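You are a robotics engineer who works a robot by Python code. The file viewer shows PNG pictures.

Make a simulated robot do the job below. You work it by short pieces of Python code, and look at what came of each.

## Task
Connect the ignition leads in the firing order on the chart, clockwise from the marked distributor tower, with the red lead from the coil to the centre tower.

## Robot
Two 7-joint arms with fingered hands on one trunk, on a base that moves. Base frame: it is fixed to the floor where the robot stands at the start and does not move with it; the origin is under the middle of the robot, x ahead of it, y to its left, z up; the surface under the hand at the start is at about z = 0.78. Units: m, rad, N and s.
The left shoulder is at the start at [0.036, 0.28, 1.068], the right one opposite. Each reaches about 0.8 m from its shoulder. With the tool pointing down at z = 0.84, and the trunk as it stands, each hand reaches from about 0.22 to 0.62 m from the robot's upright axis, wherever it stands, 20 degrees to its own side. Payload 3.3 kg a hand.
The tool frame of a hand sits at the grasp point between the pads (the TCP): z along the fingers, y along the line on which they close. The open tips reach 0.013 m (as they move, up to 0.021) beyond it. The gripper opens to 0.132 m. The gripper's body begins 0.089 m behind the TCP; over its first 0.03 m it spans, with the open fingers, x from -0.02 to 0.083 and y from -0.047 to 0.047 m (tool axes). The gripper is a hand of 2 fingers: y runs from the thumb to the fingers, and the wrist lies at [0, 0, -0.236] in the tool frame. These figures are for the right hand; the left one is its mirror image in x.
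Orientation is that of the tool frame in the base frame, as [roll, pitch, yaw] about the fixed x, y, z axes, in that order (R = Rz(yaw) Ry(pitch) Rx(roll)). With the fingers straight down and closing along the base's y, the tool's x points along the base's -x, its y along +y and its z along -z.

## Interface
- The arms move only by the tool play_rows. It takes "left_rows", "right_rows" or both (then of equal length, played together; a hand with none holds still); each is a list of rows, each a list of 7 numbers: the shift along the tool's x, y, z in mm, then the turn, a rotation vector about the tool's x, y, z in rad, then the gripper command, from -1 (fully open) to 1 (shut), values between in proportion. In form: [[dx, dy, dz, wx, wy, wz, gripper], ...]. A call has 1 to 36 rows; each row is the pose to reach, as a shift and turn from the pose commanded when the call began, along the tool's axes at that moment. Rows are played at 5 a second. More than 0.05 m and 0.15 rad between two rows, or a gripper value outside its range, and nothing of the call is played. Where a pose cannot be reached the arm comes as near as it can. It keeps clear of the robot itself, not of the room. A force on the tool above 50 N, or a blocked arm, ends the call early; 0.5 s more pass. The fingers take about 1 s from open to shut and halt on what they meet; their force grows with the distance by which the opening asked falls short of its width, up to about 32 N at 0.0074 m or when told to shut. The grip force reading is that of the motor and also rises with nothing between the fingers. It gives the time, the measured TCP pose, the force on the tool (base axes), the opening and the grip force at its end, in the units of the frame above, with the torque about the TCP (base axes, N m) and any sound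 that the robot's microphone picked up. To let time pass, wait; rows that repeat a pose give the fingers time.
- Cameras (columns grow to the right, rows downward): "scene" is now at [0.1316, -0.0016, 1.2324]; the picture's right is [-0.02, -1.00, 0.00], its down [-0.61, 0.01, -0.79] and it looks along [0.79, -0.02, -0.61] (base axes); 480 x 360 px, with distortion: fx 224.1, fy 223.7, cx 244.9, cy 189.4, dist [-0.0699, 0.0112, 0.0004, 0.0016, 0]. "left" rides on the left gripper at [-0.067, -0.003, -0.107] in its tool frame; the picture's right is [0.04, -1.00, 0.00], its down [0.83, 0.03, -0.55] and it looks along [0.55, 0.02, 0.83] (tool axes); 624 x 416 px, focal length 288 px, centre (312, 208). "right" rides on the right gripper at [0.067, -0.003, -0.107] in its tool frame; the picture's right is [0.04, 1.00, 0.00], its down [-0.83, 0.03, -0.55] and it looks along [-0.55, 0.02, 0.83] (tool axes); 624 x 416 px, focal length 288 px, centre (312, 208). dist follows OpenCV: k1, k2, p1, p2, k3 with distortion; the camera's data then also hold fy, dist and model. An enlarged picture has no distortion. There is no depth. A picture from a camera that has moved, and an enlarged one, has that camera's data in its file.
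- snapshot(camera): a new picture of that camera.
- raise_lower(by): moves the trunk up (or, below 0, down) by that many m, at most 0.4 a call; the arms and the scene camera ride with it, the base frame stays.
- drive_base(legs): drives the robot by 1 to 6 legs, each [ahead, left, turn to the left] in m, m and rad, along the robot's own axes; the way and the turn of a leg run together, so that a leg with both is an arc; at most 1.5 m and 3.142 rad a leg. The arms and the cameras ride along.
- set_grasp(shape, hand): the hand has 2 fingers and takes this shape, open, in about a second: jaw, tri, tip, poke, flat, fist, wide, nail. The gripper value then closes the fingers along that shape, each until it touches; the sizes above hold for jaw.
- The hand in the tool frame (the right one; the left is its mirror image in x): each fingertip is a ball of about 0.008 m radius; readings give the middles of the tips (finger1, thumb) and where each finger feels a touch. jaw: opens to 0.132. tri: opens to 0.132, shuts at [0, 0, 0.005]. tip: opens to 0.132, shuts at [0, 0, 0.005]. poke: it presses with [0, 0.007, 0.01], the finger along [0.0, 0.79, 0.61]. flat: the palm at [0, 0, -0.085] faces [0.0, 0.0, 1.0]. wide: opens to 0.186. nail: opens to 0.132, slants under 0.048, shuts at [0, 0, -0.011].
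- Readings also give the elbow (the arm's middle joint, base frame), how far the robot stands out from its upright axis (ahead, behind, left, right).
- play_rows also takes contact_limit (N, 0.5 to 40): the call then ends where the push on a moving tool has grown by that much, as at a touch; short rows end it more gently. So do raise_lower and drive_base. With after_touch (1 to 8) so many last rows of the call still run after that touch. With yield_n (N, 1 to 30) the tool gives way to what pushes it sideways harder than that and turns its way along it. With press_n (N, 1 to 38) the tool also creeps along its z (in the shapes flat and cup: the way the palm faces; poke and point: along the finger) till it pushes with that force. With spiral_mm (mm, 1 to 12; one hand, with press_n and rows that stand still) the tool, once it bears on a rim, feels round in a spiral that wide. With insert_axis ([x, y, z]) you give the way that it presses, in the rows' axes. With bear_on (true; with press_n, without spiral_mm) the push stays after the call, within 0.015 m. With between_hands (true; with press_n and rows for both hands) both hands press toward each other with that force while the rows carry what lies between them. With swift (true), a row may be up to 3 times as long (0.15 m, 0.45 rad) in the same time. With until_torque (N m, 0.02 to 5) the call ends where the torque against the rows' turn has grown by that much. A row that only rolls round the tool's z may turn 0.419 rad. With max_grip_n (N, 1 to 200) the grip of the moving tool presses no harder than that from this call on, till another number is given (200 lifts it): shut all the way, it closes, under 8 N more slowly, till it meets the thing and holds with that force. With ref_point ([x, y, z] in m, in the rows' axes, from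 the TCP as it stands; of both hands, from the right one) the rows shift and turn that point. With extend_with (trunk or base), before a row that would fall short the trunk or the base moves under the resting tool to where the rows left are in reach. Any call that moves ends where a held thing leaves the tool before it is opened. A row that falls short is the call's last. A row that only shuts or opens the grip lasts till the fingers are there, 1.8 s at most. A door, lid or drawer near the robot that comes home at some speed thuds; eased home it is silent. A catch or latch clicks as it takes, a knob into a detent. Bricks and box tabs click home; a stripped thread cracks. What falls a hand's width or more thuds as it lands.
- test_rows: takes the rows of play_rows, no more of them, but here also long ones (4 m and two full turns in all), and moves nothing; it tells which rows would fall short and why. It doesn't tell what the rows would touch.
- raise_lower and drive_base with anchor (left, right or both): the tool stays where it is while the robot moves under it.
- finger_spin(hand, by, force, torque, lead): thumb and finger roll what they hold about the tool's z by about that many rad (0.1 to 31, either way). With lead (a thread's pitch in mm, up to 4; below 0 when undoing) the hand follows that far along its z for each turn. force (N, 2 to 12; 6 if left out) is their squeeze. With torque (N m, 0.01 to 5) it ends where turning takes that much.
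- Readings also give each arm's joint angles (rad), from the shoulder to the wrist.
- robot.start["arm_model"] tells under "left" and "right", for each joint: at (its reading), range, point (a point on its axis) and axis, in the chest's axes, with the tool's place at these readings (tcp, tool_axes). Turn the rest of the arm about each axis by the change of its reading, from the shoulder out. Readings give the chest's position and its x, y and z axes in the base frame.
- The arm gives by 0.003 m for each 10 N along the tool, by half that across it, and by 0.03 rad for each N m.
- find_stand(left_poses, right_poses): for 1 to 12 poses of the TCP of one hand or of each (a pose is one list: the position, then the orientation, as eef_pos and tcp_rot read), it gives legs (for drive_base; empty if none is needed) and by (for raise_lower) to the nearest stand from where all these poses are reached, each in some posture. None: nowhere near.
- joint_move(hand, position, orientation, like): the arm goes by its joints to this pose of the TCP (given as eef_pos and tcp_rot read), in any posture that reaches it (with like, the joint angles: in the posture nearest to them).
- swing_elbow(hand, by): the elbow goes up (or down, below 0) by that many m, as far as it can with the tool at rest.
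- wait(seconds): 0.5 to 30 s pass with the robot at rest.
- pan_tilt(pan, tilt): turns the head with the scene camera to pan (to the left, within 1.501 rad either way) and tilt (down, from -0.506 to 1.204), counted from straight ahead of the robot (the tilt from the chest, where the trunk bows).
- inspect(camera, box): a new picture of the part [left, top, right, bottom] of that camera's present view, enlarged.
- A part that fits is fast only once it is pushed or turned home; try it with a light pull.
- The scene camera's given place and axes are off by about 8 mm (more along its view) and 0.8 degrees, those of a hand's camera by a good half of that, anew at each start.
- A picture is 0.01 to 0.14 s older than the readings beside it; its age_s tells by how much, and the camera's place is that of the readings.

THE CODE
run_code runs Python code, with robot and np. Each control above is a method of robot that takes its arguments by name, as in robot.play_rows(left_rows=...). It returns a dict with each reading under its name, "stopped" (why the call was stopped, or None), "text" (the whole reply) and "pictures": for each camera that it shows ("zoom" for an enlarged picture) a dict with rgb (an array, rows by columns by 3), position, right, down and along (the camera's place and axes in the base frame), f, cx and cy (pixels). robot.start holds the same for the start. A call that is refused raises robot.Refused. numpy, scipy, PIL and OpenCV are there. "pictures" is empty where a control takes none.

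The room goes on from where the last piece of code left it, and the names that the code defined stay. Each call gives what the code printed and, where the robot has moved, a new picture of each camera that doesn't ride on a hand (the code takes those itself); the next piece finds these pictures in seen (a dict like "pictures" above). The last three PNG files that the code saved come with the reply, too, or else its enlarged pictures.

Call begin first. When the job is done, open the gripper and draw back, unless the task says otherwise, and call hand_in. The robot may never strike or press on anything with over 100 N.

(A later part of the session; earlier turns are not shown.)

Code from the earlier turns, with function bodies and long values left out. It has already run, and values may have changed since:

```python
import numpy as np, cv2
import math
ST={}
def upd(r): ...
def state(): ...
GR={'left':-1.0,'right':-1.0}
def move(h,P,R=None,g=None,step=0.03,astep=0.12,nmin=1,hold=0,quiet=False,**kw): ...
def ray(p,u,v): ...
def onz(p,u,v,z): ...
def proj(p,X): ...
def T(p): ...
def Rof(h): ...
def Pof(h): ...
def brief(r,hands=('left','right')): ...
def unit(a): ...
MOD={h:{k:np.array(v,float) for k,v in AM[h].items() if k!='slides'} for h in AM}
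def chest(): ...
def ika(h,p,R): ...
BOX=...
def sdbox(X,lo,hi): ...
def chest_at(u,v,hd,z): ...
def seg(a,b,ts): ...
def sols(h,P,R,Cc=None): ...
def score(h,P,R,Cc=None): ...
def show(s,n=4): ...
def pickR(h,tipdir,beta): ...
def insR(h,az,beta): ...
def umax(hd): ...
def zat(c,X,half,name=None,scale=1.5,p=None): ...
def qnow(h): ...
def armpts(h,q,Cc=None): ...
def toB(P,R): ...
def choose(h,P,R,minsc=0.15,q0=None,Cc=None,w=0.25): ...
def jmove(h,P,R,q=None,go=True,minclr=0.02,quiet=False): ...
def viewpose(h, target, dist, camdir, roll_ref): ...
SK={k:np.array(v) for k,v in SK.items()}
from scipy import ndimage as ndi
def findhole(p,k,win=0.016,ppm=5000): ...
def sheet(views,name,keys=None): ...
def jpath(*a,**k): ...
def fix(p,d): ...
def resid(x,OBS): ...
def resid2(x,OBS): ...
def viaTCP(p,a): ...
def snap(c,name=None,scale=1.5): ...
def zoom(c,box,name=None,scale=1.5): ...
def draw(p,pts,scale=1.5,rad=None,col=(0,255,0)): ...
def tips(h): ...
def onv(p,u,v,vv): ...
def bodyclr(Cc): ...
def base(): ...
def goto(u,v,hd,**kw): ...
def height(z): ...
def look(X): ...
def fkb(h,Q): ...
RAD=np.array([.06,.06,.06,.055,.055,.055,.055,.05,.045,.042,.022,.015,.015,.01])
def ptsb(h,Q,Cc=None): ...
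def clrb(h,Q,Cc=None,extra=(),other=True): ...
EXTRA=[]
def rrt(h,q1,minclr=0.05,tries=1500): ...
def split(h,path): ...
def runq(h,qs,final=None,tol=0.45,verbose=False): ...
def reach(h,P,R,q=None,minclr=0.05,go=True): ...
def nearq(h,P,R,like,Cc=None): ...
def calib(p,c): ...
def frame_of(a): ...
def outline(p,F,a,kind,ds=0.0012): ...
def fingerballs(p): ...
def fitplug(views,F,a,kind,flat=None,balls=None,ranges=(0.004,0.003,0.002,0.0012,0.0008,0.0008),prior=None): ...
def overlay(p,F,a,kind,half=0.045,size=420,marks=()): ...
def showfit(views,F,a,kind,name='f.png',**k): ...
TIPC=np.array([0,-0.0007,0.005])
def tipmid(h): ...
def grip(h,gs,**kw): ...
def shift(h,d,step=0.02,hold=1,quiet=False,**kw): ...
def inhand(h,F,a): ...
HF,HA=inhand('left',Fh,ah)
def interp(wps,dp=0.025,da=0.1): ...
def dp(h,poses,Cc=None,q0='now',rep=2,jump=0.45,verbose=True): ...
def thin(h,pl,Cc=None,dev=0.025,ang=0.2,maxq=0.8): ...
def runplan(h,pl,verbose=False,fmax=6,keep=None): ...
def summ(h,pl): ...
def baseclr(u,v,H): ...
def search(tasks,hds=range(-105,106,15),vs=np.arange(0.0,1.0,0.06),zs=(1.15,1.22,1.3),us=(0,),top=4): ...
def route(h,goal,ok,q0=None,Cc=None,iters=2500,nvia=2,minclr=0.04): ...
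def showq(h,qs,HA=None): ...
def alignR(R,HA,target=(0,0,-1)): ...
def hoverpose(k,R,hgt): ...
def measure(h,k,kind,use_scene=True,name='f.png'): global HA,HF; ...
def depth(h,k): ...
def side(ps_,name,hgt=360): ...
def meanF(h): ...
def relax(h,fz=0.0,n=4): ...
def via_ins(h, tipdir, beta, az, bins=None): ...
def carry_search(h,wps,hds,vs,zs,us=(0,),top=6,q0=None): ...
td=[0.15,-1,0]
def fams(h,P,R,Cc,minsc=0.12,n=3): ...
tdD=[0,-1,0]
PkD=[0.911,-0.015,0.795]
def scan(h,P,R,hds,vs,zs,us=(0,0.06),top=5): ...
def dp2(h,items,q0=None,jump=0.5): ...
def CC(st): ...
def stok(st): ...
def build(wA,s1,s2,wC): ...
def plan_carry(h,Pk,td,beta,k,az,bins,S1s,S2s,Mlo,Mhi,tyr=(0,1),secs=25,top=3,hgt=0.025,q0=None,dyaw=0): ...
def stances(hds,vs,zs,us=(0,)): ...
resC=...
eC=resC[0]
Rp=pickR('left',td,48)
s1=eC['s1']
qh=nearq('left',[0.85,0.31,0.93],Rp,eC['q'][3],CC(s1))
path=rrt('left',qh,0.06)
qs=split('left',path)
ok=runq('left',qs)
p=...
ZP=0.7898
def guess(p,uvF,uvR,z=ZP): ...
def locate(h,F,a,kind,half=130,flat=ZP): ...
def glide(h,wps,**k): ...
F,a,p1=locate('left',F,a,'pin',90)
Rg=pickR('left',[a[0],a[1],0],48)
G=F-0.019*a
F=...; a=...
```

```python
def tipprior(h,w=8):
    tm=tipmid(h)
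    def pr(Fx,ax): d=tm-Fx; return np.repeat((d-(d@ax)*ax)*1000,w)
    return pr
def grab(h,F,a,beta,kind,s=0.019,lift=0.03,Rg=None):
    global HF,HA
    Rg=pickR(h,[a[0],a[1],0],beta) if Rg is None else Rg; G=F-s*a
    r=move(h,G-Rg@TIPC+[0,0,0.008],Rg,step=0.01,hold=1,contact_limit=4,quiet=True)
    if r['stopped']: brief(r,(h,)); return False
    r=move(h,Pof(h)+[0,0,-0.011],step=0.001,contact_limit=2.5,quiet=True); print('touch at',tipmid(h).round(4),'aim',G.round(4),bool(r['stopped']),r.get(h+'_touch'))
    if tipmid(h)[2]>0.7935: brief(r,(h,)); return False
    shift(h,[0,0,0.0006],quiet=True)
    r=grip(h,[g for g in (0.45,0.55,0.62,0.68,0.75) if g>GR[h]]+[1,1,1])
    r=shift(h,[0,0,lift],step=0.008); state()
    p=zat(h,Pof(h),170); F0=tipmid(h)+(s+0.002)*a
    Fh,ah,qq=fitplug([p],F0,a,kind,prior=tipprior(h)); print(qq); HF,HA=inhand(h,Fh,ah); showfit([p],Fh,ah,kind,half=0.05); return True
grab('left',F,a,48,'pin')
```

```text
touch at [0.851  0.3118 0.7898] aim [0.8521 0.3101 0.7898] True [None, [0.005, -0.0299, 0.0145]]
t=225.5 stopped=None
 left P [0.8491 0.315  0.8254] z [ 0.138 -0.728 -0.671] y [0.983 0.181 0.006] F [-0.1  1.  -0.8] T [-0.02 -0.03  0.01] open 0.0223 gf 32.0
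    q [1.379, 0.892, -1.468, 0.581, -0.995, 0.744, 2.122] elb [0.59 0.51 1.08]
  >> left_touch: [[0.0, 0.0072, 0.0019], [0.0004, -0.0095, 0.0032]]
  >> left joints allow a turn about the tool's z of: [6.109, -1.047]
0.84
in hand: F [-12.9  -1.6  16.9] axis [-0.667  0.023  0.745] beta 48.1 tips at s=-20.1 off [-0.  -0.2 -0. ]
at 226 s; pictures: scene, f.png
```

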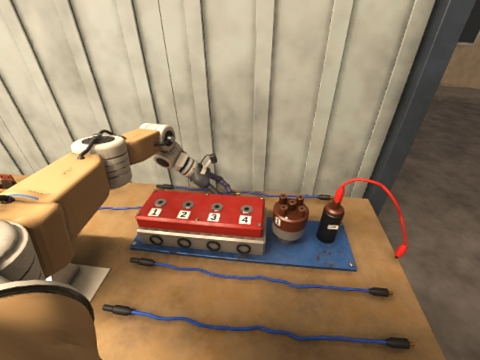

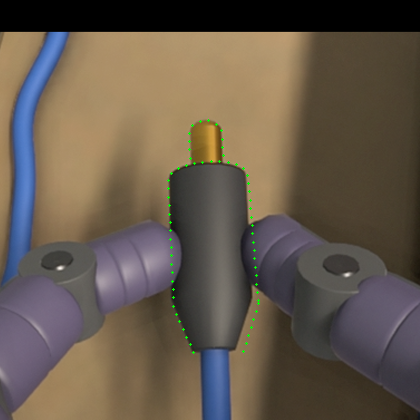

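```python
def stnow(): u,v,h_=base(); return (u,v,math.degrees(h_),ST['chest position'][2])
s1=stnow()
res=plan_carry('left',Pof('left'),[a[0],a[1],0],48,'FL',-30,42,[s1],[(s1[0],s1[1],s1[2],z) for z in (1.2,1.25,1.3,1.34)],[0.76,0.15,1.0],[0.86,0.28,1.1],q0=qnow('left'),secs=12)
e=res[0]
for q,sc,t,(P,R) in list(zip(e['q'],e['sc'],e['tag'],e['pose']))[::2]: print(t,q.round(2),round(sc,2),np.round(P,2),(R@HA).round(2))
```

```text
tried 110 stands 1 4
J 0.54 minsc 0.19 end 0.33 [  0.15   0.21 -30.86   1.13] [  0.15   0.21 -30.86   1.25] [0.76 0.27 1.  ] tp 0.09 ty 0.12 [ 1.4  0.9 -1.5  0.5 -1.   0.8  2.1] [ 1.8  0.6 -2.2  2.  -0.7 -0.8  1.2]
J 0.58 minsc 0.20 end 0.33 [  0.15   0.21 -30.86   1.13] [  0.15   0.21 -30.86   1.25] [0.77 0.28 1.  ] tp 0.03 ty 0.15 [ 1.4  0.9 -1.5  0.5 -1.   0.8  2.1] [ 1.8  0.6 -2.2  2.  -0.7 -0.8  1.2]
J 0.58 minsc 0.20 end 0.33 [  0.15   0.21 -30.86   1.13] [  0.15   0.21 -30.86   1.25] [0.77 0.28 1.  ] tp 0.03 ty 0.15 [ 1.4  0.9 -1.5  0.5 -1.   0.8  2.1] [ 1.8  0.6 -2.2  2.  -0.7 -0.8  1.2]
A [ 1.4   0.88 -1.5   0.55 -1.    0.77  2.12] 0.2 [0.85 0.32 0.83] [ 0.2  -0.98 -0.  ]
A [ 1.59  0.99 -1.6   0.78 -1.01  0.73  2.28] 0.43 [0.85 0.32 0.89] [ 0.2  -0.98 -0.  ]
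A [ 1.88  1.01 -1.87  0.88 -0.97  0.81  2.44] 0.49 [0.85 0.32 0.96] [ 0.2  -0.98 -0.  ]
A [ 2.02  1.01 -1.93  1.06 -1.09  0.77  2.44] 0.38 [0.8  0.29 0.98] [ 0.07 -0.99 -0.08]
A [ 2.11  0.97 -1.92  1.2  -1.21  0.75  2.44] 0.26 [0.76 0.27 1.  ] [-0.07 -0.99 -0.15]
B [ 1.85  1.02 -1.85  1.25 -1.04  0.65  2.44] 0.43 [0.76 0.27 1.  ] [-0.07 -0.99 -0.15]
C [ 1.74  1.02 -1.87  1.24 -0.93  0.63  2.44] 0.54 [0.76 0.27 1.  ] [-0.07 -0.99 -0.15]
C [ 1.87  0.84 -2.05  1.17 -0.99  0.67  2.28] 0.47 [0.76 0.25 1.  ] [-0.25 -0.92 -0.31]
C [ 1.94  0.67 -2.17  1.11 -1.06  0.68  2.12] 0.4 [0.75 0.24 1.01] [-0.39 -0.79 -0.47]
C [ 1.97  0.5  -2.24  1.07 -1.14  0.65  1.96] 0.32 [0.75 0.23 1.01] [-0.49 -0.62 -0.61]
C [ 1.97  0.35 -2.27  1.04 -1.23  0.59  1.8 ] 0.24 [0.74 0.21 1.01] [-0.53 -0.41 -0.74]
C [ 2.04  0.32 -2.28  1.24 -1.17  0.42  1.8 ] 0.28 [0.74 0.2  1.01] [-0.49 -0.25 -0.84]
C [ 2.08  0.38 -2.23  1.53 -1.12  0.14  1.8 ] 0.34 [0.73 0.19 1.02] [-0.38 -0.16 -0.91]
C [ 2.17  0.37 -2.36  1.77 -0.95 -0.08  1.8 ] 0.21 [0.73 0.17 1.02] [-0.24 -0.1  -0.97]
C [ 2.1   0.46 -2.25  1.92 -0.99 -0.39  1.64] 0.32 [0.73 0.16 1.02] [-0.08 -0.07 -0.99]
C [ 2.04  0.54 -2.24  2.04 -0.9  -0.66  1.4 ] 0.33 [0.72 0.15 1.02] [ 0.08 -0.07 -0.99]
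C [ 1.81  0.55 -2.24  1.95 -0.75 -0.82  1.24] 0.33 [0.72 0.15 0.95] [ 0.08 -0.07 -0.99]
at 226 s; pictures: none, as the robot has not moved
```

```python
def sub(e,tag,upto=None):
    idx=[i for i,t in enumerate(e['tag']) if t==tag][:upto]
    return dict(q=e['q'][idx],sc=e['sc'][idx],pose=[e['pose'][i] for i in idx],cost=0)
ok=runplan('left',sub(e,'A'))
if ok:
    r=upd(robot.raise_lower(by=float(e['s2'][3]-ST['chest position'][2]),anchor='left')); brief(r,('left',))
    ok=glide('left',e['wC'][:-1],verbose=True)
    look([0.75,0.3,0.95])
```

```text
t=228.7 stopped=None
 left P [0.7614 0.267  1.0008] z [-0.054 -0.632 -0.773] y [ 0.996 -0.086  0.   ] F [0.2 0.4 0.1] T [-0.01  0.02 -0.01] open 0.0222 gf 31.6
    q [2.035, 0.99, -1.801, 1.197, -1.272, 0.689, 2.403] elb [0.58 0.54 1.2 ]
  >> left_touch: [[0.0006, 0.0082, 0.0021], [-0.0007, -0.0095, 0.0011]]
t=231.4 stopped=None
 left P [0.7591 0.2663 0.9983] z [-0.058 -0.631 -0.774] y [ 0.996 -0.088 -0.003] F [-0.6  0.6 -0.2] T [-0.04  0.01  0.  ] open 0.0222 gf 31.5
    q [1.707, 1.028, -1.812, 1.244, -0.962, 0.616, 2.419] elb [0.58 0.55 1.26]
  >> left_touch: [[0.0004, 0.0093, 0.002], [0.0001, -0.0101, 0.0028]]
cost 0.70 minsc 0.19 endsc 0.33 q0 [ 1.74  1.02 -1.86  1.25 -0.93  0.63  2.44] qend [ 2.05  0.54 -2.23  2.05 -0.91 -0.66  1.4 ] segs 3
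0 [0.743 0.217 1.009] dq 0.09 F [0.6 0.5 0.5] 0.0222
1 [0.731 0.176 1.02 ] dq 0.06 F [ 0.5  0.2 -0.7] 0.022
2 [0.721 0.148 1.025] dq 0.07 F [ 0.1  0.2 -0.6] 0.0216
t=236.4 stopped=None
 left P [0.7211 0.1477 1.0254] z [ 0.643 -0.369 -0.671] y [-0.501 -0.865 -0.004] F [ 0.1  0.2 -0.6] T [-0.05  0.03 -0.01] open 0.0216 gf 32.5
    q [2.002, 0.572, -2.162, 2.049, -0.96, -0.674, 1.379] elb [0.59 0.43 1.34]
  >> left_touch: [[0.0003, 0.0072, 0.0022], [0.0004, -0.0111, 0.0034]]
at 238 s; pictures: scene
```

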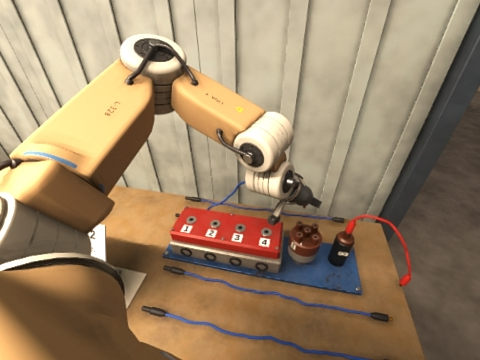

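```python
def findview(h,target,azs,els,dists,minsc=0.2):
    best=None
    for az in azs:
        for el in els:
            cd=[math.cos(math.radians(az))*math.cos(math.radians(el)),math.sin(math.radians(az))*math.cos(math.radians(el)),-math.sin(math.radians(el))]
            sd=np.cross(cd,[0,0,1]); sd/=np.linalg.norm(sd); up=np.cross(sd,cd)
            for d in dists:
                for ang in range(0,360,30):
                    P,R=viewpose(h,target,d,cd,up*math.cos(math.radians(ang))+sd*math.sin(math.radians(ang))); c=choose(h,P,R)
                    if c is None or c[1]<minsc: continue
                    cl,sf,_=clrb(h,c[0],None,EXTRA)
                    if cl[0]<0.06 or sf[0]<0.04: continue
                    J=np.linalg.norm(c[0]-qnow(h))*0.1-min(c[1],0.4)+d
                    if best is None or J<best[0]: best=(J,P,R,c[0],az,el,d,ang)
    if best: print('view',best[1].round(2),best[3].round(2),best[4:])
    return best
r=grip('right',[-1]*5)
b=findview('right',SK['FL']+[0,0,0.02],(35,45),(22,28),(0.3,0.35,0.4))
ok=reach('right',b[1],b[2],b[3]); state()
p=snap('right','a.png',1)
```

```text
view [0.58 0.01 1.06] [ 0.48  0.24 -0.67  1.69 -0.42 -0.1   2.6 ] (45, 28, 0.35, 30)
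t=248.7 stopped=None
 right P [0.5845 0.0072 1.0564] z [0.875 0.484 0.026] y [ 0.444 -0.78  -0.44 ] F [0.1 0.6 0.3] T [ 0.01 -0.02  0.01] open 0.1312 gf 0.1
    q [0.681, 0.41, -1.052, 1.721, -0.089, -0.073, 2.805] elb [ 0.13 -0.22  1.03]
  >> left_touch: [[-0.0003, 0.0068, 0.0023], [0.0005, -0.0115, 0.0018]]
at 250 s; pictures: scene, a.png
```

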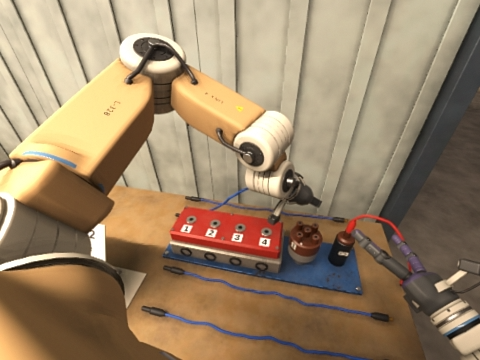

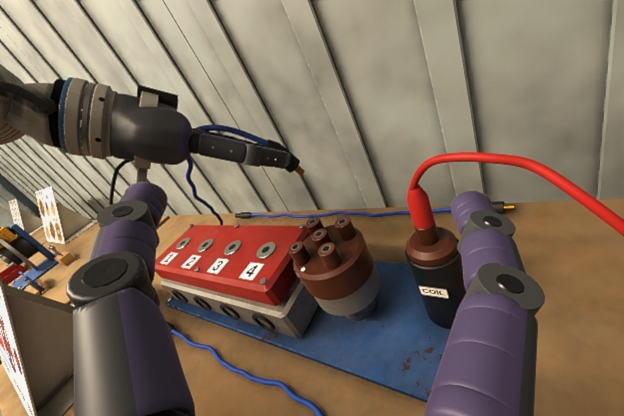

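```python
pr=zat('right',Pof('left')+[-0.03,0.03,0.02],110); pl_=snap('left'); side([pr,pl_],'a.png',416)
```

```text
at 255 s; pictures: a.png
```

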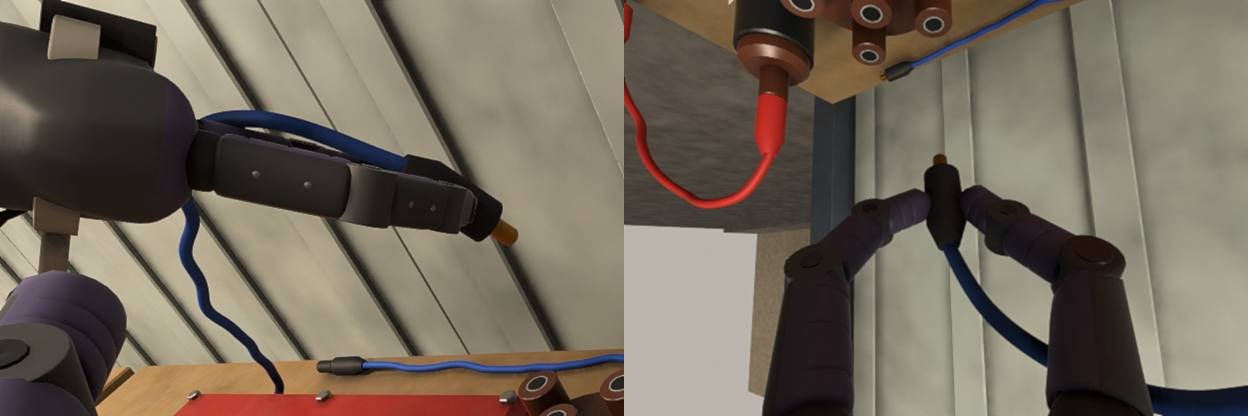

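```python
def ballsof(h): return fingerballs({'tips':np.array(ST[h+'_fingertips']),'P':Pof(h),'R':Rof(h)})
def measure(h,k,kind,other=None,name='f.png',betas=None,ohalf=None):
    global HF,HA
    state(); R=Rof(h); tm=tipmid(h); F=Pof(h)+R@HF; a=R@HA; s0=(F-tm)@a; near=F[2]-SK[k][2]<0.06
    mid=(F+SK[k])/2+[0,0,0.008] if near else F
    ph=zat(h,tm+0.012*a,200); views=[ph]; balls=ballsof(h)
    oh,_=findhole(ph,k) if near else (None,None); offs=[]
    txt='hole hand %s'%(None if oh is None else (((oh[0]-SK[k])*1000).round(1),round(float(oh[2]),2)),)
    cands=[a] if betas is None else [R@np.array([np.sign(HA[0])*math.cos(math.radians(b)),0,math.sin(math.radians(b))]) for b in betas]
    fits=[fitplug([ph],tm+s0*c,c,kind,prior=tipprior(h)) for c in cands]; F1,a1,q1=max(fits,key=lambda t:t[2])
    txt+='\n hand only %s %s %s'%(((F1-SK[k])*1000).round(1),a1.round(3),q1)
    if other:
        p0=snap(other); d=np.linalg.norm(mid-p0['position']); ps=zat(other,mid,ohalf or max(p0['rgb'].shape[1]/12,p0['f']*(0.075 if near else 0.14)/d),p=p0)
        os_,_=findhole(ps,k); txt+='\n hole %s %s'%(other,None if os_ is None else (((os_[0]-SK[k])*1000).round(1),round(float(os_[2]),2)))
        # refer both cameras to the socket itself where it is seen
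        if os_ is not None and os_[2]>0.7:
            e=os_[0]-SK[k]; rd=unit(SK[k]-ps['position']); ps['position']=ps['position']-(e-rd*(e@rd))
        ob=balls+(ballsof(other) if other!='scene' else [])
        F2,a2,q2=fitplug([ps],F1,a1,kind,balls=ob,prior=lambda Fx,ax:np.r_[((Fx-F1)@unit(F1-ps['position']))*3000,((ax-a1)@unit(F1-ps['position']))*100]); txt+='\n other only %s %s %s'%(((F2-SK[k])*1000).round(1),a2.round(3),q2)
        views.append(ps); F1,a1,q1=fitplug(views,(F1+F2)/2,a1+a2,kind,balls=ob,ranges=(0.003,0.002,0.0012,0.0008)); txt+='\n both %s %s %s'%(((F1-SK[k])*1000).round(1),a1.round(3),q1)
    print(txt); HF,HA=inhand(h,F1,a1)
    showfit(views,F1,a1,kind,name,half=0.05,marks=[SK[k]],size=380)
    return F1,a1,views
F,a,vs=measure('left','FL','pin','right',betas=(55,62,70,78))
```

```text
hole hand None
 hand only [15.4 -7.1 77.1] [ 0.527 -0.34  -0.779] 0.89
 hole right (array([0.7, 0.8, 0. ]), 0.85)
 other only [14.7 -6.9 76. ] [ 0.441 -0.285 -0.851] 0.96
 both [14.9 -7.  76.1] [ 0.446 -0.302 -0.842] 0.74
in hand: F [-3.8 -0.8 24.3] axis [-0.262  0.042  0.964] beta 74.8 tips at s=-22.1 off [-1.5 -0.5 -0.4]
at 261 s; pictures: scene, f.png
```

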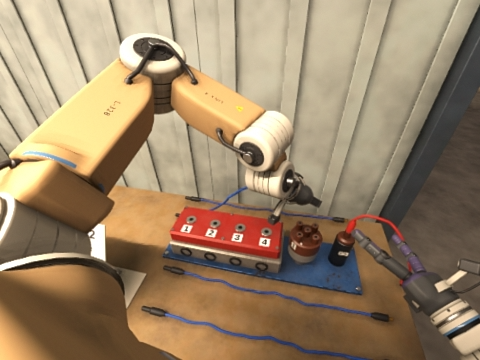

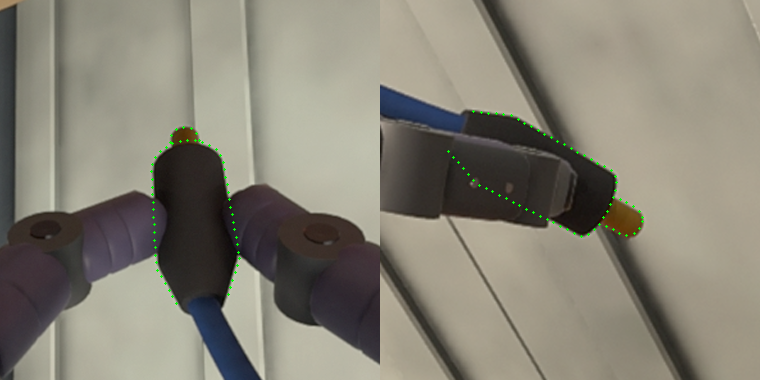

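```python
P,R=hoverpose('FL',Rof('left'),0.04)
ok=glide('left',[(P,R)])
F,a,vs=measure('left','FL','pin','right',betas=(62,70,78,86))
```

```text
cost 0.42 minsc 0.24 endsc 0.24 q0 [ 2.06  0.54 -2.24  2.04 -0.9  -0.64  1.4 ] qend [ 1.91  0.38 -1.99  1.39 -1.23  0.1   1.  ] segs 1
t=266.3 stopped=None
 left P [0.7182 0.1485 0.9937] z [ 0.248 -0.098 -0.964] y [-0.507 -0.861 -0.043] F [-0.3  1.  -0.5] T [-0.01 -0.    0.  ] open 0.0213 gf 32.0
    q [1.874, 0.394, -1.936, 1.389, -1.258, 0.059, 0.997] elb [0.58 0.37 1.32]
  >> left_touch: [[0.0, 0.0069, 0.0034], [-0.0001, -0.0119, 0.0019]]
hole hand (array([-0.1,  0.3,  0. ]), 0.85)
 hand only [ 1.3 -0.2 40.4] [ 0.099 -0.057 -0.993] 0.88
 hole right (array([0.7, 0.8, 0. ]), 0.76)
 other only [ 1.4 -0.6 39.9] [ 0.017  0.017 -1.   ] 0.91
 both [ 1.6 -0.4 39.3] [ 0.002 -0.012 -1.   ] 0.89
in hand: F [-2.5 -0.9 25.1] axis [-0.253  0.05   0.966] beta 75.3 tips at s=-22.5 off [-2.8 -0.2 -0.7]
at 267 s; pictures: scene, f.png
```

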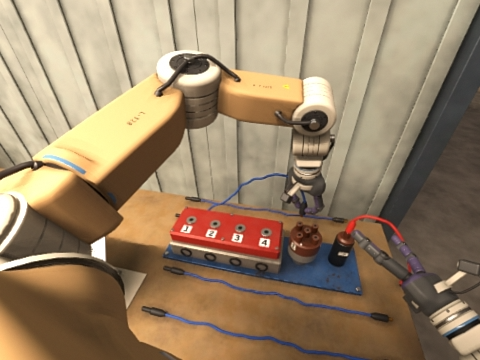

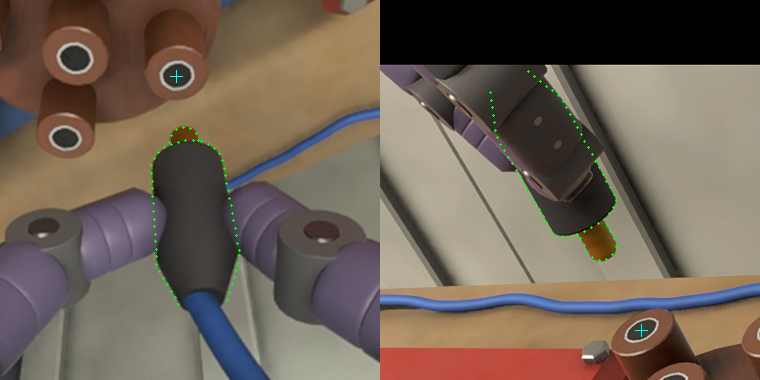

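```python
P,R=hoverpose('FL',Rof('left'),0.019)
r=move('left',P,R,step=0.005,astep=0.04,hold=2,quiet=True)
F,a,vs=measure('left','FL','pin','right')
```

```text
hole hand (array([-0.4, -0.3,  0. ]), 0.71)
 hand only [-4.   1.6 19.1] [-0.088  0.056 -0.995] 0.74
 hole right (array([0.6, 0.8, 0. ]), 0.72)
 other only [-2.   0.6 20.3] [-0.205  0.195 -0.959] 0.79
 both [-2.1  0.5 19.1] [-0.306  0.179 -0.935] 0.64
in hand: F [-5.4 -0.9 24.8] axis [-0.581  0.043  0.813] beta 54.5 tips at s=-21.5 off [-6.6 -0.4 -4.7]
at 269 s; pictures: scene, f.png
```

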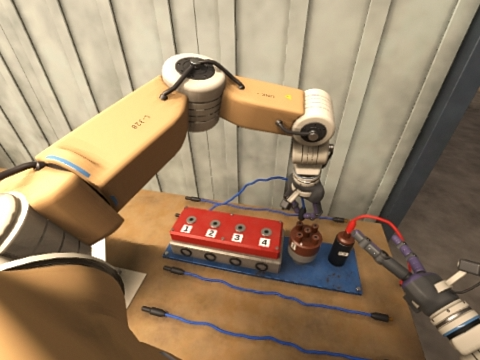

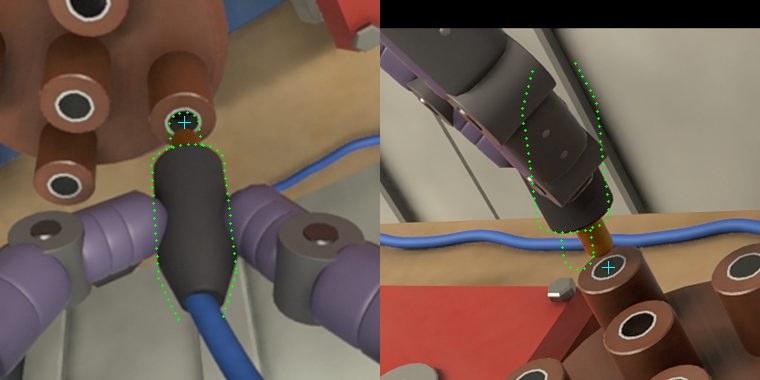

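```python
HF=np.array([-2.5,-0.9,25.1])/1000; HA=unit([-0.253,0.05,0.966])
F=Pof('left')+Rof('left')@HF; a=Rof('left')@HA; print((F-SK['FL'])*1000,a)
showfit(vs,F,a,'pin',half=0.025,marks=[SK['FL'],SK['FL']+[0,0,0.005]],size=380)
```

```text
[ 0.38927845 -0.92084583 19.55652665] [-0.00105286 -0.00402065 -0.99999136]
at 269 s; pictures: f.png
```

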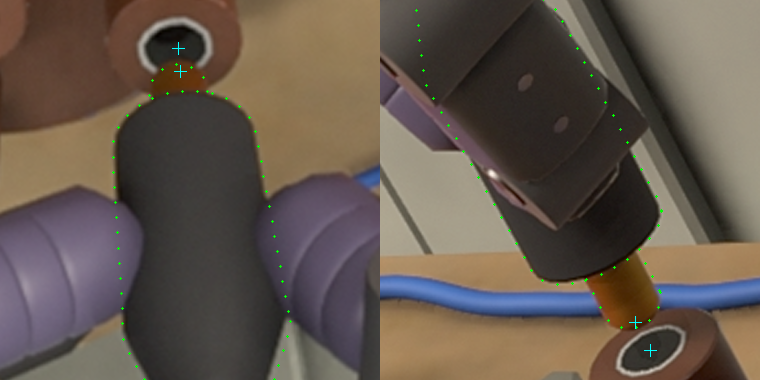

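```python
def insert(h,k,kind,fmax=18):
    L=0.014 if kind=='pin' else 0.027
    d=depth(h,k)[2]/1000
    r=shift(h,[0,0,-min(d,0.035)],step=0.001,contact_limit=5,hold=0,quiet=True); d=depth(h,k); print('first',d,bool(r['stopped']),T(r[h+'_wrist_force']).round(1),'heard' in r['text'])
    if d[2]>L*1000-3.5: print('on the rim?'); return False
    r=shift(h,[0,0,-(d[2]/1000+0.005)],step=0.001,contact_limit=fmax,hold=0); print('second',depth(h,k)); return 'snap' in r['text']
ok=insert('left','FL','pin'); print(ok)
ph=zat('left',SK['FL']+[0,0,0.01],110); ps=zat('right',SK['FL']+[0,0,0.015],52); side([ph,ps],'a.png',300)
```

```text
first [0.6 0.7 7.9] True [-0.5 -0.3 -2.8] False
t=275.8 stopped=None
 left P [0.7179 0.1475 0.9557] z [ 0.247 -0.085 -0.965] y [-0.507 -0.86  -0.054] F [-0.9  1.9  9.8] T [ 0.03  0.03 -0.01] open 0.0214 gf 31.8
    q [1.817, 0.368, -2.007, 1.372, -1.173, 0.031, 1.012] elb [0.59 0.36 1.3 ]
  >> left_touch: [[-0.0006, 0.0074, 0.0022], [-0.0007, -0.0113, 0.0015]]
  >> left joints allow a turn about the tool's z of: [4.189, -2.094]
  >> heard: snap
second [ 1.4 -1.1  1. ]
True
at 276 s; pictures: scene, a.png
```

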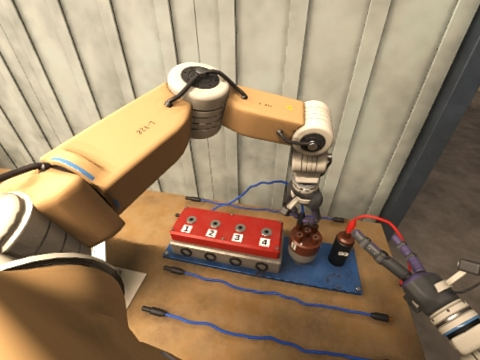

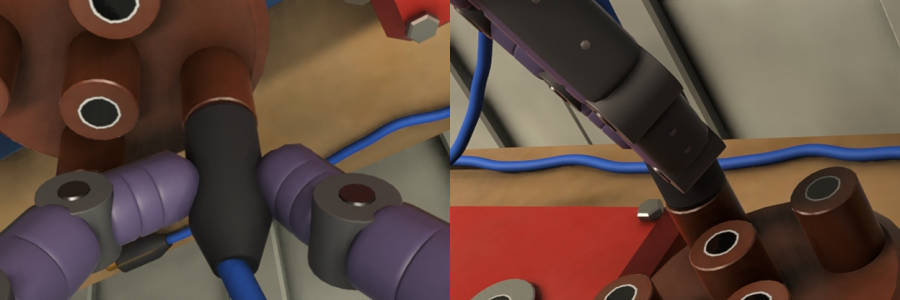

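```python
def pulltest(h,k):
    relax(h,0,3); d0=depth(h,k); Fm=relax(h,-3,3); d1=depth(h,k); relax(h,0.5,3); print('pull',Fm.round(1),d0,d1)
def letgo(h,g=0.45,back=0.05,up=0.01):
    grip(h,[x for x in (0.75,0.65,0.55,0.45) if x>g]+[g,g]); z=Rof(h)[:,2]; cs=Rof(h)[:,0]*(1 if h=='right' else -1)
    f=unit([-cs[0],-cs[1],0]); return shift(h,-back*f+[0,0,up],step=0.006,contact_limit=5)
pulltest('left','FL'); r=letgo('left',0.45,0.06,0.025)
ps=snap('right'); ph=snap('left'); side([ph,ps],'a.png',416)
```

```text
pull [-0.3 -0.2 -2.2] [ 1.2 -0.9  1.3] [0.1 0.5 1.2]
t=291.7 stopped=None
 left P [0.6655 0.1802 0.9804] z [ 0.246 -0.085 -0.966] y [-0.508 -0.86  -0.054] F [-0.5  0.2  0.4] T [-0.02  0.   -0.01] open 0.0363 gf 0.1
    q [1.923, 0.492, -1.974, 1.759, -1.25, -0.014, 1.243] elb [0.59 0.4  1.33]
  >> left joints allow a turn about the tool's z of: [4.363, -1.745]
at 292 s; pictures: scene, a.png
```

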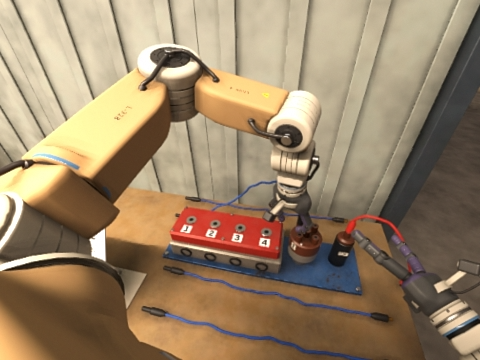

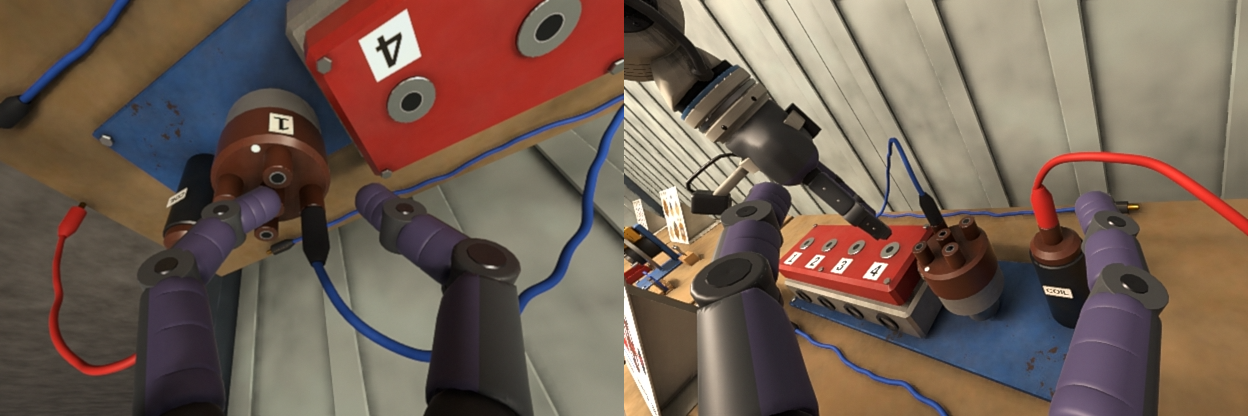

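```python
BOX['FLboot']=([0.71,0.138,0.9],[0.74,0.17,1.04]); BOX['Carch']=([0.73,0.15,0.98],[0.80,0.3,1.06])
r=shift('right',[-0.13,-0.08,0.03],quiet=True)
r=shift('left',[-0.04,0.04,0.08],quiet=True)
P,R=viewpose('left',[0.82,0.5,0.8],0.42,[0.45,0,-1],[0,-1,0]); print(P)
ok=reach('left',P,R); state()
pV=snap('left','a.png',1.5)
```

```text
[0.7021722  0.49674598 1.06915012]
t=299.0 stopped=None
 left P [0.7011 0.497  1.0687] z [ 0.341 -0.551 -0.762] y [ 0.912 -0.004  0.411] F [ 0.6  0.1 -1.6] T [-0.03 -0.04  0.02] open 0.0363 gf 0.1
    q [1.33, 1.918, -1.169, 1.868, -1.031, 0.431, 2.129] elb [0.39 0.71 1.27]
at 300 s; pictures: scene, a.png
```

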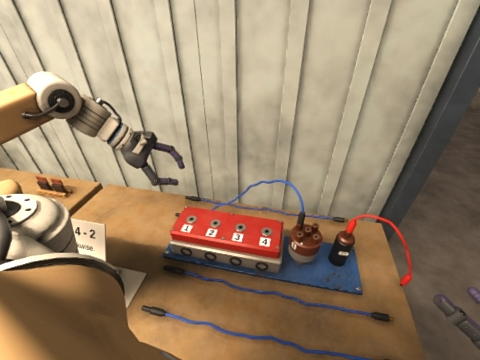

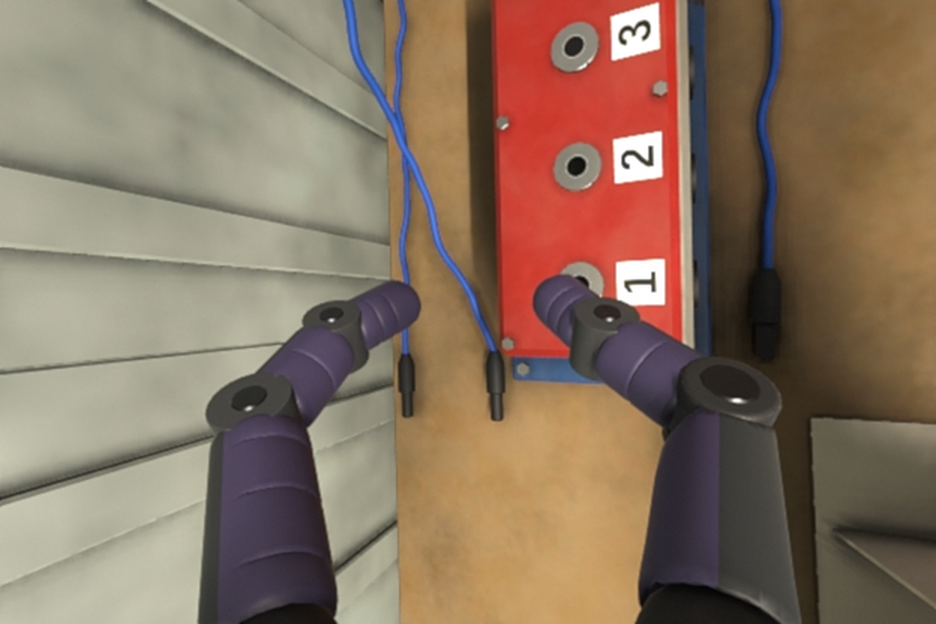

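```python
def bluemask(p):
    im=np.asarray(p['rgb'],float); return (im[...,2]>1.6*im[...,0]+8)&(im[...,2]>1.35*im[...,1])&(im[...,2]>30)
def raymatch(p1,pts,others,rng_=(0.3,1.1)):
    ms=[ndi.distance_transform_edt(~bluemask(p)) for p in others]
    for u,v in pts:
        o,d=ray(p1,u,v); ts=np.arange(*rng_,0.002); X=o+d*ts[:,None]; X=X[(X[:,2]>0.78)&(X[:,0]<1.0)]; txt=''
        for p,m in zip(others,ms):
            uv=proj(p,X); H,W=m.shape; ins=(uv[:,0]>0)&(uv[:,0]<W)&(uv[:,1]>0)&(uv[:,1]<H)
            hit=np.zeros(len(X),bool); hit[ins]=m[uv[ins,1].astype(int),uv[ins,0].astype(int)]<1
            lab,n=ndi.label(hit); txt+=' | '+' '.join(str(X[lab==i+1].mean(0).round(3)) for i in range(n))
        print((u,v),txt)
Sn=snap('scene')
raymatch(Sn,[(302,200),(296,187),(282,181),(262,183),(245,186),(235,198),(222,205)],[ps,pV])
Fn,an=guess(pV,(496/1.5,392/1.5),(494/1.5,350/1.5)); print(Fn,an)
```

```text
(302, 200)  | [0.709 0.159 1.025] [0.731 0.156 1.007] | 
(296, 187)  | [0.752 0.177 1.033] | 
(282, 181)  | [0.791 0.216 1.02 ] | 
(262, 183)  | [0.82  0.278 0.982] [0.858 0.282 0.954] | 
(245, 186)  | [0.927 0.355 0.879] | [0.825 0.334 0.958]
(235, 198)  | [0.844 0.374 0.884] | [0.836 0.372 0.89 ]
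(222, 205)  | [0.837 0.423 0.847] | [0.838 0.424 0.846]
[0.8057632 0.5802098 0.7898   ] [-0.01081537  0.99994151  0.        ]
at 300 s; pictures: none, as the robot has not moved
```

```python
del BOX['Carch']
def addcable(name,pts,r=0.004):
    for k in [k for k in BOX if k.startswith(name+'#')]: del BOX[k]
    pts=np.array(pts,float)
    for i,(a_,b_) in enumerate(zip(pts[:-1],pts[1:])): BOX['%s#%d'%(name,i)]=(np.minimum(a_,b_)-r,np.maximum(a_,b_)+r)
del BOX['FLboot']
addcable('C',[[0.721,0.148,0.93],[0.73,0.156,1.01],[0.752,0.177,1.033],[0.791,0.216,1.02],[0.82,0.278,0.982],[0.83,0.36,0.91]],0.002)
_sols=sols
print('pick D')
for b in (48,38): scan('left',PkD,pickR('left',tdD,b),range(-105,-44,15),np.arange(0.03,0.4,0.04),(1.1,1.14,1.18,1.25),us=(0,),top=3)
print('ins'); scan('left',SK['FR']+[0,0,0.025],insR('left',20,36),range(-45,16,15),np.arange(-0.05,0.3,0.05),(1.25,1.3,1.35),top=3)
```

```text
pick D
   (0.24, -90, 0.18, 0.19, 1.25, [0.6, 0.8, 1.9, 0.6, 0.9, -1.4, -1.2])
   (0.14, -90, 0.18, 0.19, 1.14, [2.0, 1.3, 2.1, 1.0, 1.3, 0.1, -2.4])
   (0.14, -90, 0.18, 0.15, 1.14, [-0.4, 1.7, -1.6, 1.1, 1.2, 0.3, -2.5])
ins
   (0.42, -15, 0.1, 0.05, 1.35, [1.1, 0.1, -1.6, 0.9, -0.8, -1.2, 1.0])
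   (0.42, -15, 0.1, 0.05, 1.3, [0.9, 0.1, -1.3, 1.1, 0.7, -1.5, -0.5])
   (0.31, -30, 0.09, -0.05, 1.35, [0.2, -0.0, -0.1, 1.5, 1.2, -0.7, -1.8])
at 300 s; pictures: none, as the robot has not moved
```

```python
for k in [k for k in BOX if '#' in k]: del BOX[k]
CABLE={}
def addcable(name,pts):
    pts=np.array(pts,float); out=[pts[0]]
    for a_,b_ in zip(pts[:-1],pts[1:]):
        n=int(np.ceil(np.linalg.norm(b_-a_)/0.025)); out+=[a_+(b_-a_)*(i+1)/n for i in range(n)]
    CABLE[name]=np.array(out)
def softclr(Xw,rad):
    if not CABLE: return np.full(len(Xw),9.0)
    Cp=np.concatenate(list(CABLE.values())); X=Xw.reshape(-1,3)
    d2=(X**2).sum(1)[:,None]+(Cp**2).sum(1)[None]-2*X@Cp.T
    return (np.sqrt(np.maximum(d2.min(1),0)).reshape(Xw.shape[:2])-rad+0.012).min(1)
def sols(h,P,R,Cc=None):
    C,c=Cc if Cc is not None else chest()
    p=C.T@(np.array(P,float)-c); Rr=C.T@R
    Q,PT=ika(h,p,Rr)
    if len(Q)==0: return None
    tip=np.broadcast_to(p-0.12*Rr[:,2],PT[:,0].shape)
    X=np.concatenate([seg(PT[:,0],PT[:,1],[.5,.75,1]),seg(PT[:,1],PT[:,2],[.25,.5,.75,1]),PT[:,3:4],seg(PT[:,3],tip,[.5,1])],1)
    rad=np.array([.06,.06,.06,.055,.055,.055,.055,.05,.045,.04]); Xw=X@C.T+c
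    lo=np.array([b[0] for b in BOX.values()]);hi=np.array([b[1] for b in BOX.values()])
    clr=np.minimum((sdbox(Xw[:,:,None],lo,hi).min(2)-rad).min(1),softclr(Xw,rad))
    selfc=np.minimum((sdbox(X,[-0.11,-0.19,-0.22],[0.11,0.19,0.06])-rad).min(1),(sdbox(X,[-0.1,-0.1,0],[0.12,0.1,0.26])-rad).min(1))
    m=MOD[h]['range']; mg=np.minimum(Q-m[:,0],m[:,1]-Q); mg[:,3]=np.minimum(mg[:,3],(Q[:,3]-0.35)); mg=mg.min(1)
    sc=np.minimum(np.minimum(mg,clr*10),selfc*10+0.1); o=np.argsort(-sc)
    return dict(q=Q[o],sc=sc[o],mg=mg[o],clr=clr[o],selfc=selfc[o],elb=(PT[o,1]@C.T+c))
_clrb=clrb
def clrb(h,Q,Cc=None,extra=(),other=True):
    c,s,P=_clrb(h,Q,Cc,extra,other); return np.minimum(c,softclr(ptsb(h,Q,Cc)[1],RAD)),s,P
addcable('C',[[0.721,0.148,0.93],[0.73,0.156,1.01],[0.752,0.177,1.033],[0.791,0.216,1.02],[0.82,0.278,0.982],[0.83,0.36,0.91],[0.838,0.424,0.846]])
for b in (50,44,38): print(b); scan('left',PkD,pickR('left',tdD,b),range(-105,-44,15),np.arange(0.03,0.4,0.04),(1.1,1.14,1.18,1.25),us=(0,),top=4)
```

```text
50
   (0.25, -90, 0.18, 0.15, 1.25, [0.3, 0.8, 2.3, 0.6, 0.5, -1.6, -0.9])
44
   (0.29, -90, 0.18, 0.19, 1.25, [0.5, 0.8, 2.0, 0.6, 0.8, -1.5, -1.1])
   (0.27, -90, 0.18, 0.23, 1.14, [2.1, 1.4, 2.2, 1.0, 1.2, 0.2, -2.4])
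   (0.26, -90, 0.18, 0.19, 1.14, [-0.5, 1.7, -1.4, 1.0, 1.2, 0.3, -2.5])
   (0.24, -90, 0.18, 0.15, 1.25, [-0.6, 1.0, 0.5, 0.6, -0.8, 0.7, 2.0])
38
   (0.39, -90, 0.18, 0.27, 1.14, [-0.8, 1.8, -0.9, 1.1, 0.9, 0.4, -2.5])
   (0.39, -90, 0.18, 0.23, 1.14, [2.5, 1.3, 2.1, 1.1, 1.0, 0.3, -2.5])
   (0.37, -90, 0.18, 0.19, 1.25, [-0.7, 1.2, 0.3, 0.9, -0.5, 0.6, 2.4])
   (0.36, -90, 0.18, 0.23, 1.25, [0.6, 0.7, 1.8, 0.7, 0.7, -1.4, -0.9])
at 300 s; pictures: none, as the robot has not moved
```

```python
S1D=stances((-90,-80),np.arange(0.12,0.3,0.035),(1.14,1.2,1.25))
S2D=stances((-45,-30,-15),np.arange(-0.02,0.2,0.04),(1.25,1.3,1.35),(0.02,0.06,0.1))
resD=plan_carry('left',PkD,tdD,44,'FR',20,36,S1D,S2D,[0.70,-0.05,1.06],[0.85,0.1,1.2],tyr=(0,2.6),secs=60,top=4)
resD2=plan_carry('left',PkD,tdD,44,'FR',25,36,S1D,stances((-90,-75),np.arange(0.35,0.6,0.04),(1.2,1.25,1.3),(0.02,0.06,0.1)),[0.70,-0.05,1.06],[0.85,0.1,1.2],tyr=(0,1),secs=25)
```

```text
tried 508 stands 19 81
J 3.49 minsc 0.14 end 0.41 [  0.18   0.26 -90.     1.14] [ 4.00e-02  6.00e-02 -4.50e+01  1.35e+00] [ 0.85 -0.04  1.07] tp 0.96 ty 1.83 [ 1.6  1.9 -2.2  1.2 -0.2  0.5  2.8] [ 0.5  0.8 -0.9  1.6 -0.2 -1.6  0.4]
J 3.50 minsc 0.14 end 0.32 [  0.18   0.26 -90.     1.14] [ 8.00e-02  2.00e-02 -4.50e+01  1.35e+00] [ 0.83 -0.04  1.06] tp 0.87 ty 1.92 [ 1.6  1.9 -2.2  1.2 -0.2  0.5  2.8] [ 0.3  0.9 -0.7  1.8 -0.6 -1.7  0.8]
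J 3.54 minsc 0.14 end 0.31 [  0.18   0.26 -90.     1.14] [ 8.00e-02  2.00e-02 -4.50e+01  1.35e+00] [ 0.83 -0.03  1.06] tp 0.86 ty 1.86 [ 1.6  1.9 -2.2  1.2 -0.2  0.5  2.8] [ 0.3  0.8 -0.7  1.8 -0.7 -1.7  0.8]
J 3.56 minsc 0.14 end 0.41 [  0.18   0.26 -90.     1.14] [ 4.00e-02  6.00e-02 -4.50e+01  1.35e+00] [ 0.85 -0.02  1.07] tp 0.92 ty 1.69 [ 1.6  1.9 -2.2  1.2 -0.2  0.5  2.8] [ 0.5  0.8 -0.9  1.6 -0.2 -1.6  0.4]
tried 298 stands 19 22
J 0.92 minsc 0.18 end 0.27 [  0.18   0.3  -90.     1.14] [ 8.0e-02  4.3e-01 -9.0e+01  1.3e+00] [0.7  0.1  1.07] tp 0.57 ty 0.42 [ 2.6  1.4  2.3  1.1  0.7  0.4 -2.7] [ 1.4 -0.1  2.1  1.3  0.3  0.6 -2.6]
J 0.92 minsc 0.18 end 0.26 [  0.18   0.3  -90.     1.14] [  0.12   0.47 -90.     1.3 ] [0.71 0.1  1.1 ] tp 0.60 ty 0.43 [ 2.6  1.4  2.3  1.1  0.7  0.4 -2.7] [ 1.5 -0.1  2.2  1.2  0.1  0.8 -2.7]
J 0.92 minsc 0.18 end 0.26 [  0.18   0.3  -90.     1.14] [  0.12   0.47 -90.     1.3 ] [0.71 0.1  1.1 ] tp 0.60 ty 0.43 [ 2.6  1.4  2.3  1.1  0.7  0.4 -2.7] [ 1.5 -0.1  2.2  1.2  0.1  0.8 -2.7]
at 300 s; pictures: none, as the robot has not moved
```

```python
def headpos(Cc,X):
    C,c=Cc; d=C.T@(X-c); d=unit([d[0],d[1],0]); return c+C@(np.array([0.03,0,0.15])+0.07*d)
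print(headpos(chest(),np.array([0.75,0.3,0.95])),Sn['position'])
def vis(h,Q,Cc,X):
    Xw=ptsb(h,Q,Cc)[1][:,:11]; o=headpos(Cc,X); d=X-o
    S_=(Cc[0]@np.array([0.018,0.28 if h=='left' else -0.28,0])+Cc[1]); Xw=np.concatenate([Xw,np.broadcast_to(S_,(len(Xw),1,3))],1); rad=np.r_[RAD[:11],0.075]
    t=np.clip((Xw-o)@d/(d@d),0,1); return (np.linalg.norm(Xw-o-t[...,None]*d,axis=-1)-rad).min(1)
for az in (20,35,50):
  for b in (32,):
    R=insR('left',az,b); Pi=SK['FR']+[0,0,0.03]; out=[]
    for st in stances((-105,-90,-75,-60),np.arange(0.25,0.62,0.04),(1.15,1.2,1.25,1.3),(0,0.04,0.08)):
        if not stok(st): continue
        Cc=CC(st); s=sols('left',Pi,R,Cc)
        if s is None: continue
        m=(s['q'][:,2]>1.2)&(s['q'][:,6]<-1.2)&(s['sc']>0.12)
        if not m.any(): continue
        vv=vis('left',s['q'][m],Cc,Pi-[0,0,0.02]); J=np.minimum(s['sc'][m],vv*10+0.15); i=J.argmax()
        out.append((round(float(J[i]),2),round(float(s['sc'][m][i]),2),round(float(vv[i]),3),st,s['q'][m][i].round(1).tolist()))
    out.sort(reverse=True); print(az,b)
    for o in out[:3]: print('  ',o)
```

```text
[0.24544088 0.19851676 1.39456914] [0.24820483 0.21640215 1.40460762]
20 32
   (0.26, 0.39, 0.011, (0.079, 0.49, -105, 1.15), [1.3, 0.0, 1.2, 1.6, 1.1, 0.3, -2.6])
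   (0.25, 0.3, 0.01, (0.119, 0.49, -105, 1.15), [1.3, -0.1, 1.2, 1.7, 1.1, 0.3, -2.6])
   (0.22, 0.24, 0.007, (0.159, 0.45, -105, 1.25), [1.7, -0.1, 2.3, 1.9, -0.0, 0.4, -2.8])
35 32
   (0.17, 0.17, 0.007, (0.159, 0.45, -105, 1.3), [1.5, 0.0, 2.3, 1.5, 0.1, 0.7, -2.5])
   (0.17, 0.17, 0.007, (0.1, 0.29, -90, 1.25), [1.7, -0.1, 2.4, 1.9, -0.1, 0.4, -2.8])
   (0.17, 0.17, 0.006, (0.159, 0.45, -105, 1.25), [1.6, -0.0, 2.2, 1.6, 0.1, 0.7, -2.6])
50 32
at 300 s; pictures: none, as the robot has not moved
```

```python
height(1.34); goto(0.175,0.27,-90)
eD=resD2[0]; Rp=pickR('left',tdD,44); s1=stnow(); s1=(s1[0],s1[1],s1[2],1.14)
show(sols('left',PkD,Rp,CC(s1)),3)
pl=dp('left',interp([(np.array(PkD)+[0,0,0.13],Rp),(PkD,Rp)]),CC(s1),q0=eD['q'][4]); summ('left',pl)
path=rrt('left',pl['q'][0],0.06); qs=split('left',path); showq('left',qs)
```

```text
chest 1.3408 None
base [  0.171   0.269 -90.157] stopped None
    [ 0.05  1.69 -1.37  1.07  0.66  0.49 -2.76] elb [0.74 0.23 1.14] mg 0.24 clr 0.014 self 0.176
    [ 2.57  1.44  2.2   1.01  0.85  0.41 -2.6 ] elb [0.74 0.22 1.14] mg 0.36 clr 0.013 self 0.176
    [-0.83  1.72 -0.78  0.97  0.94  0.37 -2.52] elb [0.74 0.21 1.14] mg 0.32 clr 0.013 self 0.175
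cost 0.39 minsc 0.11 endsc 0.13 q0 [ 2.86  1.1   1.73  1.18  1.09  0.41 -2.36] qend [ 2.57  1.44  2.2   1.01  0.85  0.41 -2.6 ] segs 1
[ 1.18  1.82 -0.8   1.91 -0.66  0.55  1.67] [ 0.61 -0.15  1.34] z [-0.53 -0.77 -0.37]  [0.201, 0.164]
[ 1.34  1.67 -0.56  1.93 -0.49  0.62  1.16] [ 0.52 -0.12  1.53] z [-0.74 -0.67  0.04]  [0.197, 0.166]
[ 1.65  1.36 -0.08  1.98 -0.15  0.76  0.13] [0.43 0.21 1.71] z [-0.93  0.09  0.37]  [0.205, 0.162]
[ 1.96  1.05  0.4   2.02  0.19  0.91 -0.91] [0.51 0.5  1.54] z [-0.75  0.65 -0.11]  [0.23, 0.149]
[ 2.28  0.75  0.88  2.07  0.53  1.05 -1.94] [0.62 0.46 1.28] z [-0.56  0.47 -0.68]  [0.198, 0.128]
[ 2.57  0.92  1.3   1.62  0.81  0.73 -2.15] [0.82 0.32 1.09] z [-0.19  0.16 -0.97]  [0.085, 0.145]
[ 2.71  1.01  1.52  1.4   0.95  0.57 -2.25] [0.88 0.15 1.06] z [-0.06 -0.28 -0.96]  [0.055, 0.151]
[ 2.86  1.1   1.73  1.18  1.09  0.41 -2.36] [ 0.91 -0.02  1.14] z [-0.   -0.73 -0.68]  [0.032, 0.156]
at 306 s; pictures: scene
```

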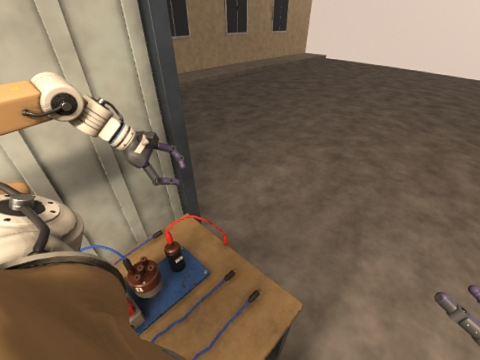

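```python
qs[-1]=nearq('left',np.array(PkD)+[0,0,0.10],Rp,[2.7,1.2,1.85,1.15,1.05,0.4,-2.45],CC(s1)); print(qs[-1].round(2))
ok=runq('left',qs)
if ok:
    r=upd(robot.raise_lower(by=float(1.15-ST['chest position'][2]),contact_limit=5)); brief(r,('left',)); state()
    p=snap('left','a.png',1)
```

```text
[ 2.73  1.17  1.8   1.13  1.12  0.34 -2.36]
t=316.2 stopped=None
 left P [ 0.9103 -0.0204  1.1103] z [-0.005 -0.724 -0.689] y [ 1.    -0.007 -0.   ] F [ 0.2 -0.3  0.2] T [ 0.03 -0.    0.02] open 0.0364 gf 0.1
    q [2.704, 1.161, 1.796, 1.127, 1.145, 0.33, -2.347] elb [0.73 0.2  1.42]
t=328.5 stopped=None
 left P [ 0.9115 -0.0214  0.9208] z [-0.003 -0.726 -0.688] y [ 1.    -0.004  0.   ] F [ 0.5 -0.6  0.1] T [-0.02  0.02  0.01] open 0.0364 gf 0.0
    q [2.306, 1.161, 1.785, 0.972, 1.456, 0.019, -2.142] elb [0.73 0.17 1.2 ]
at 329 s; pictures: scene, a.png
```

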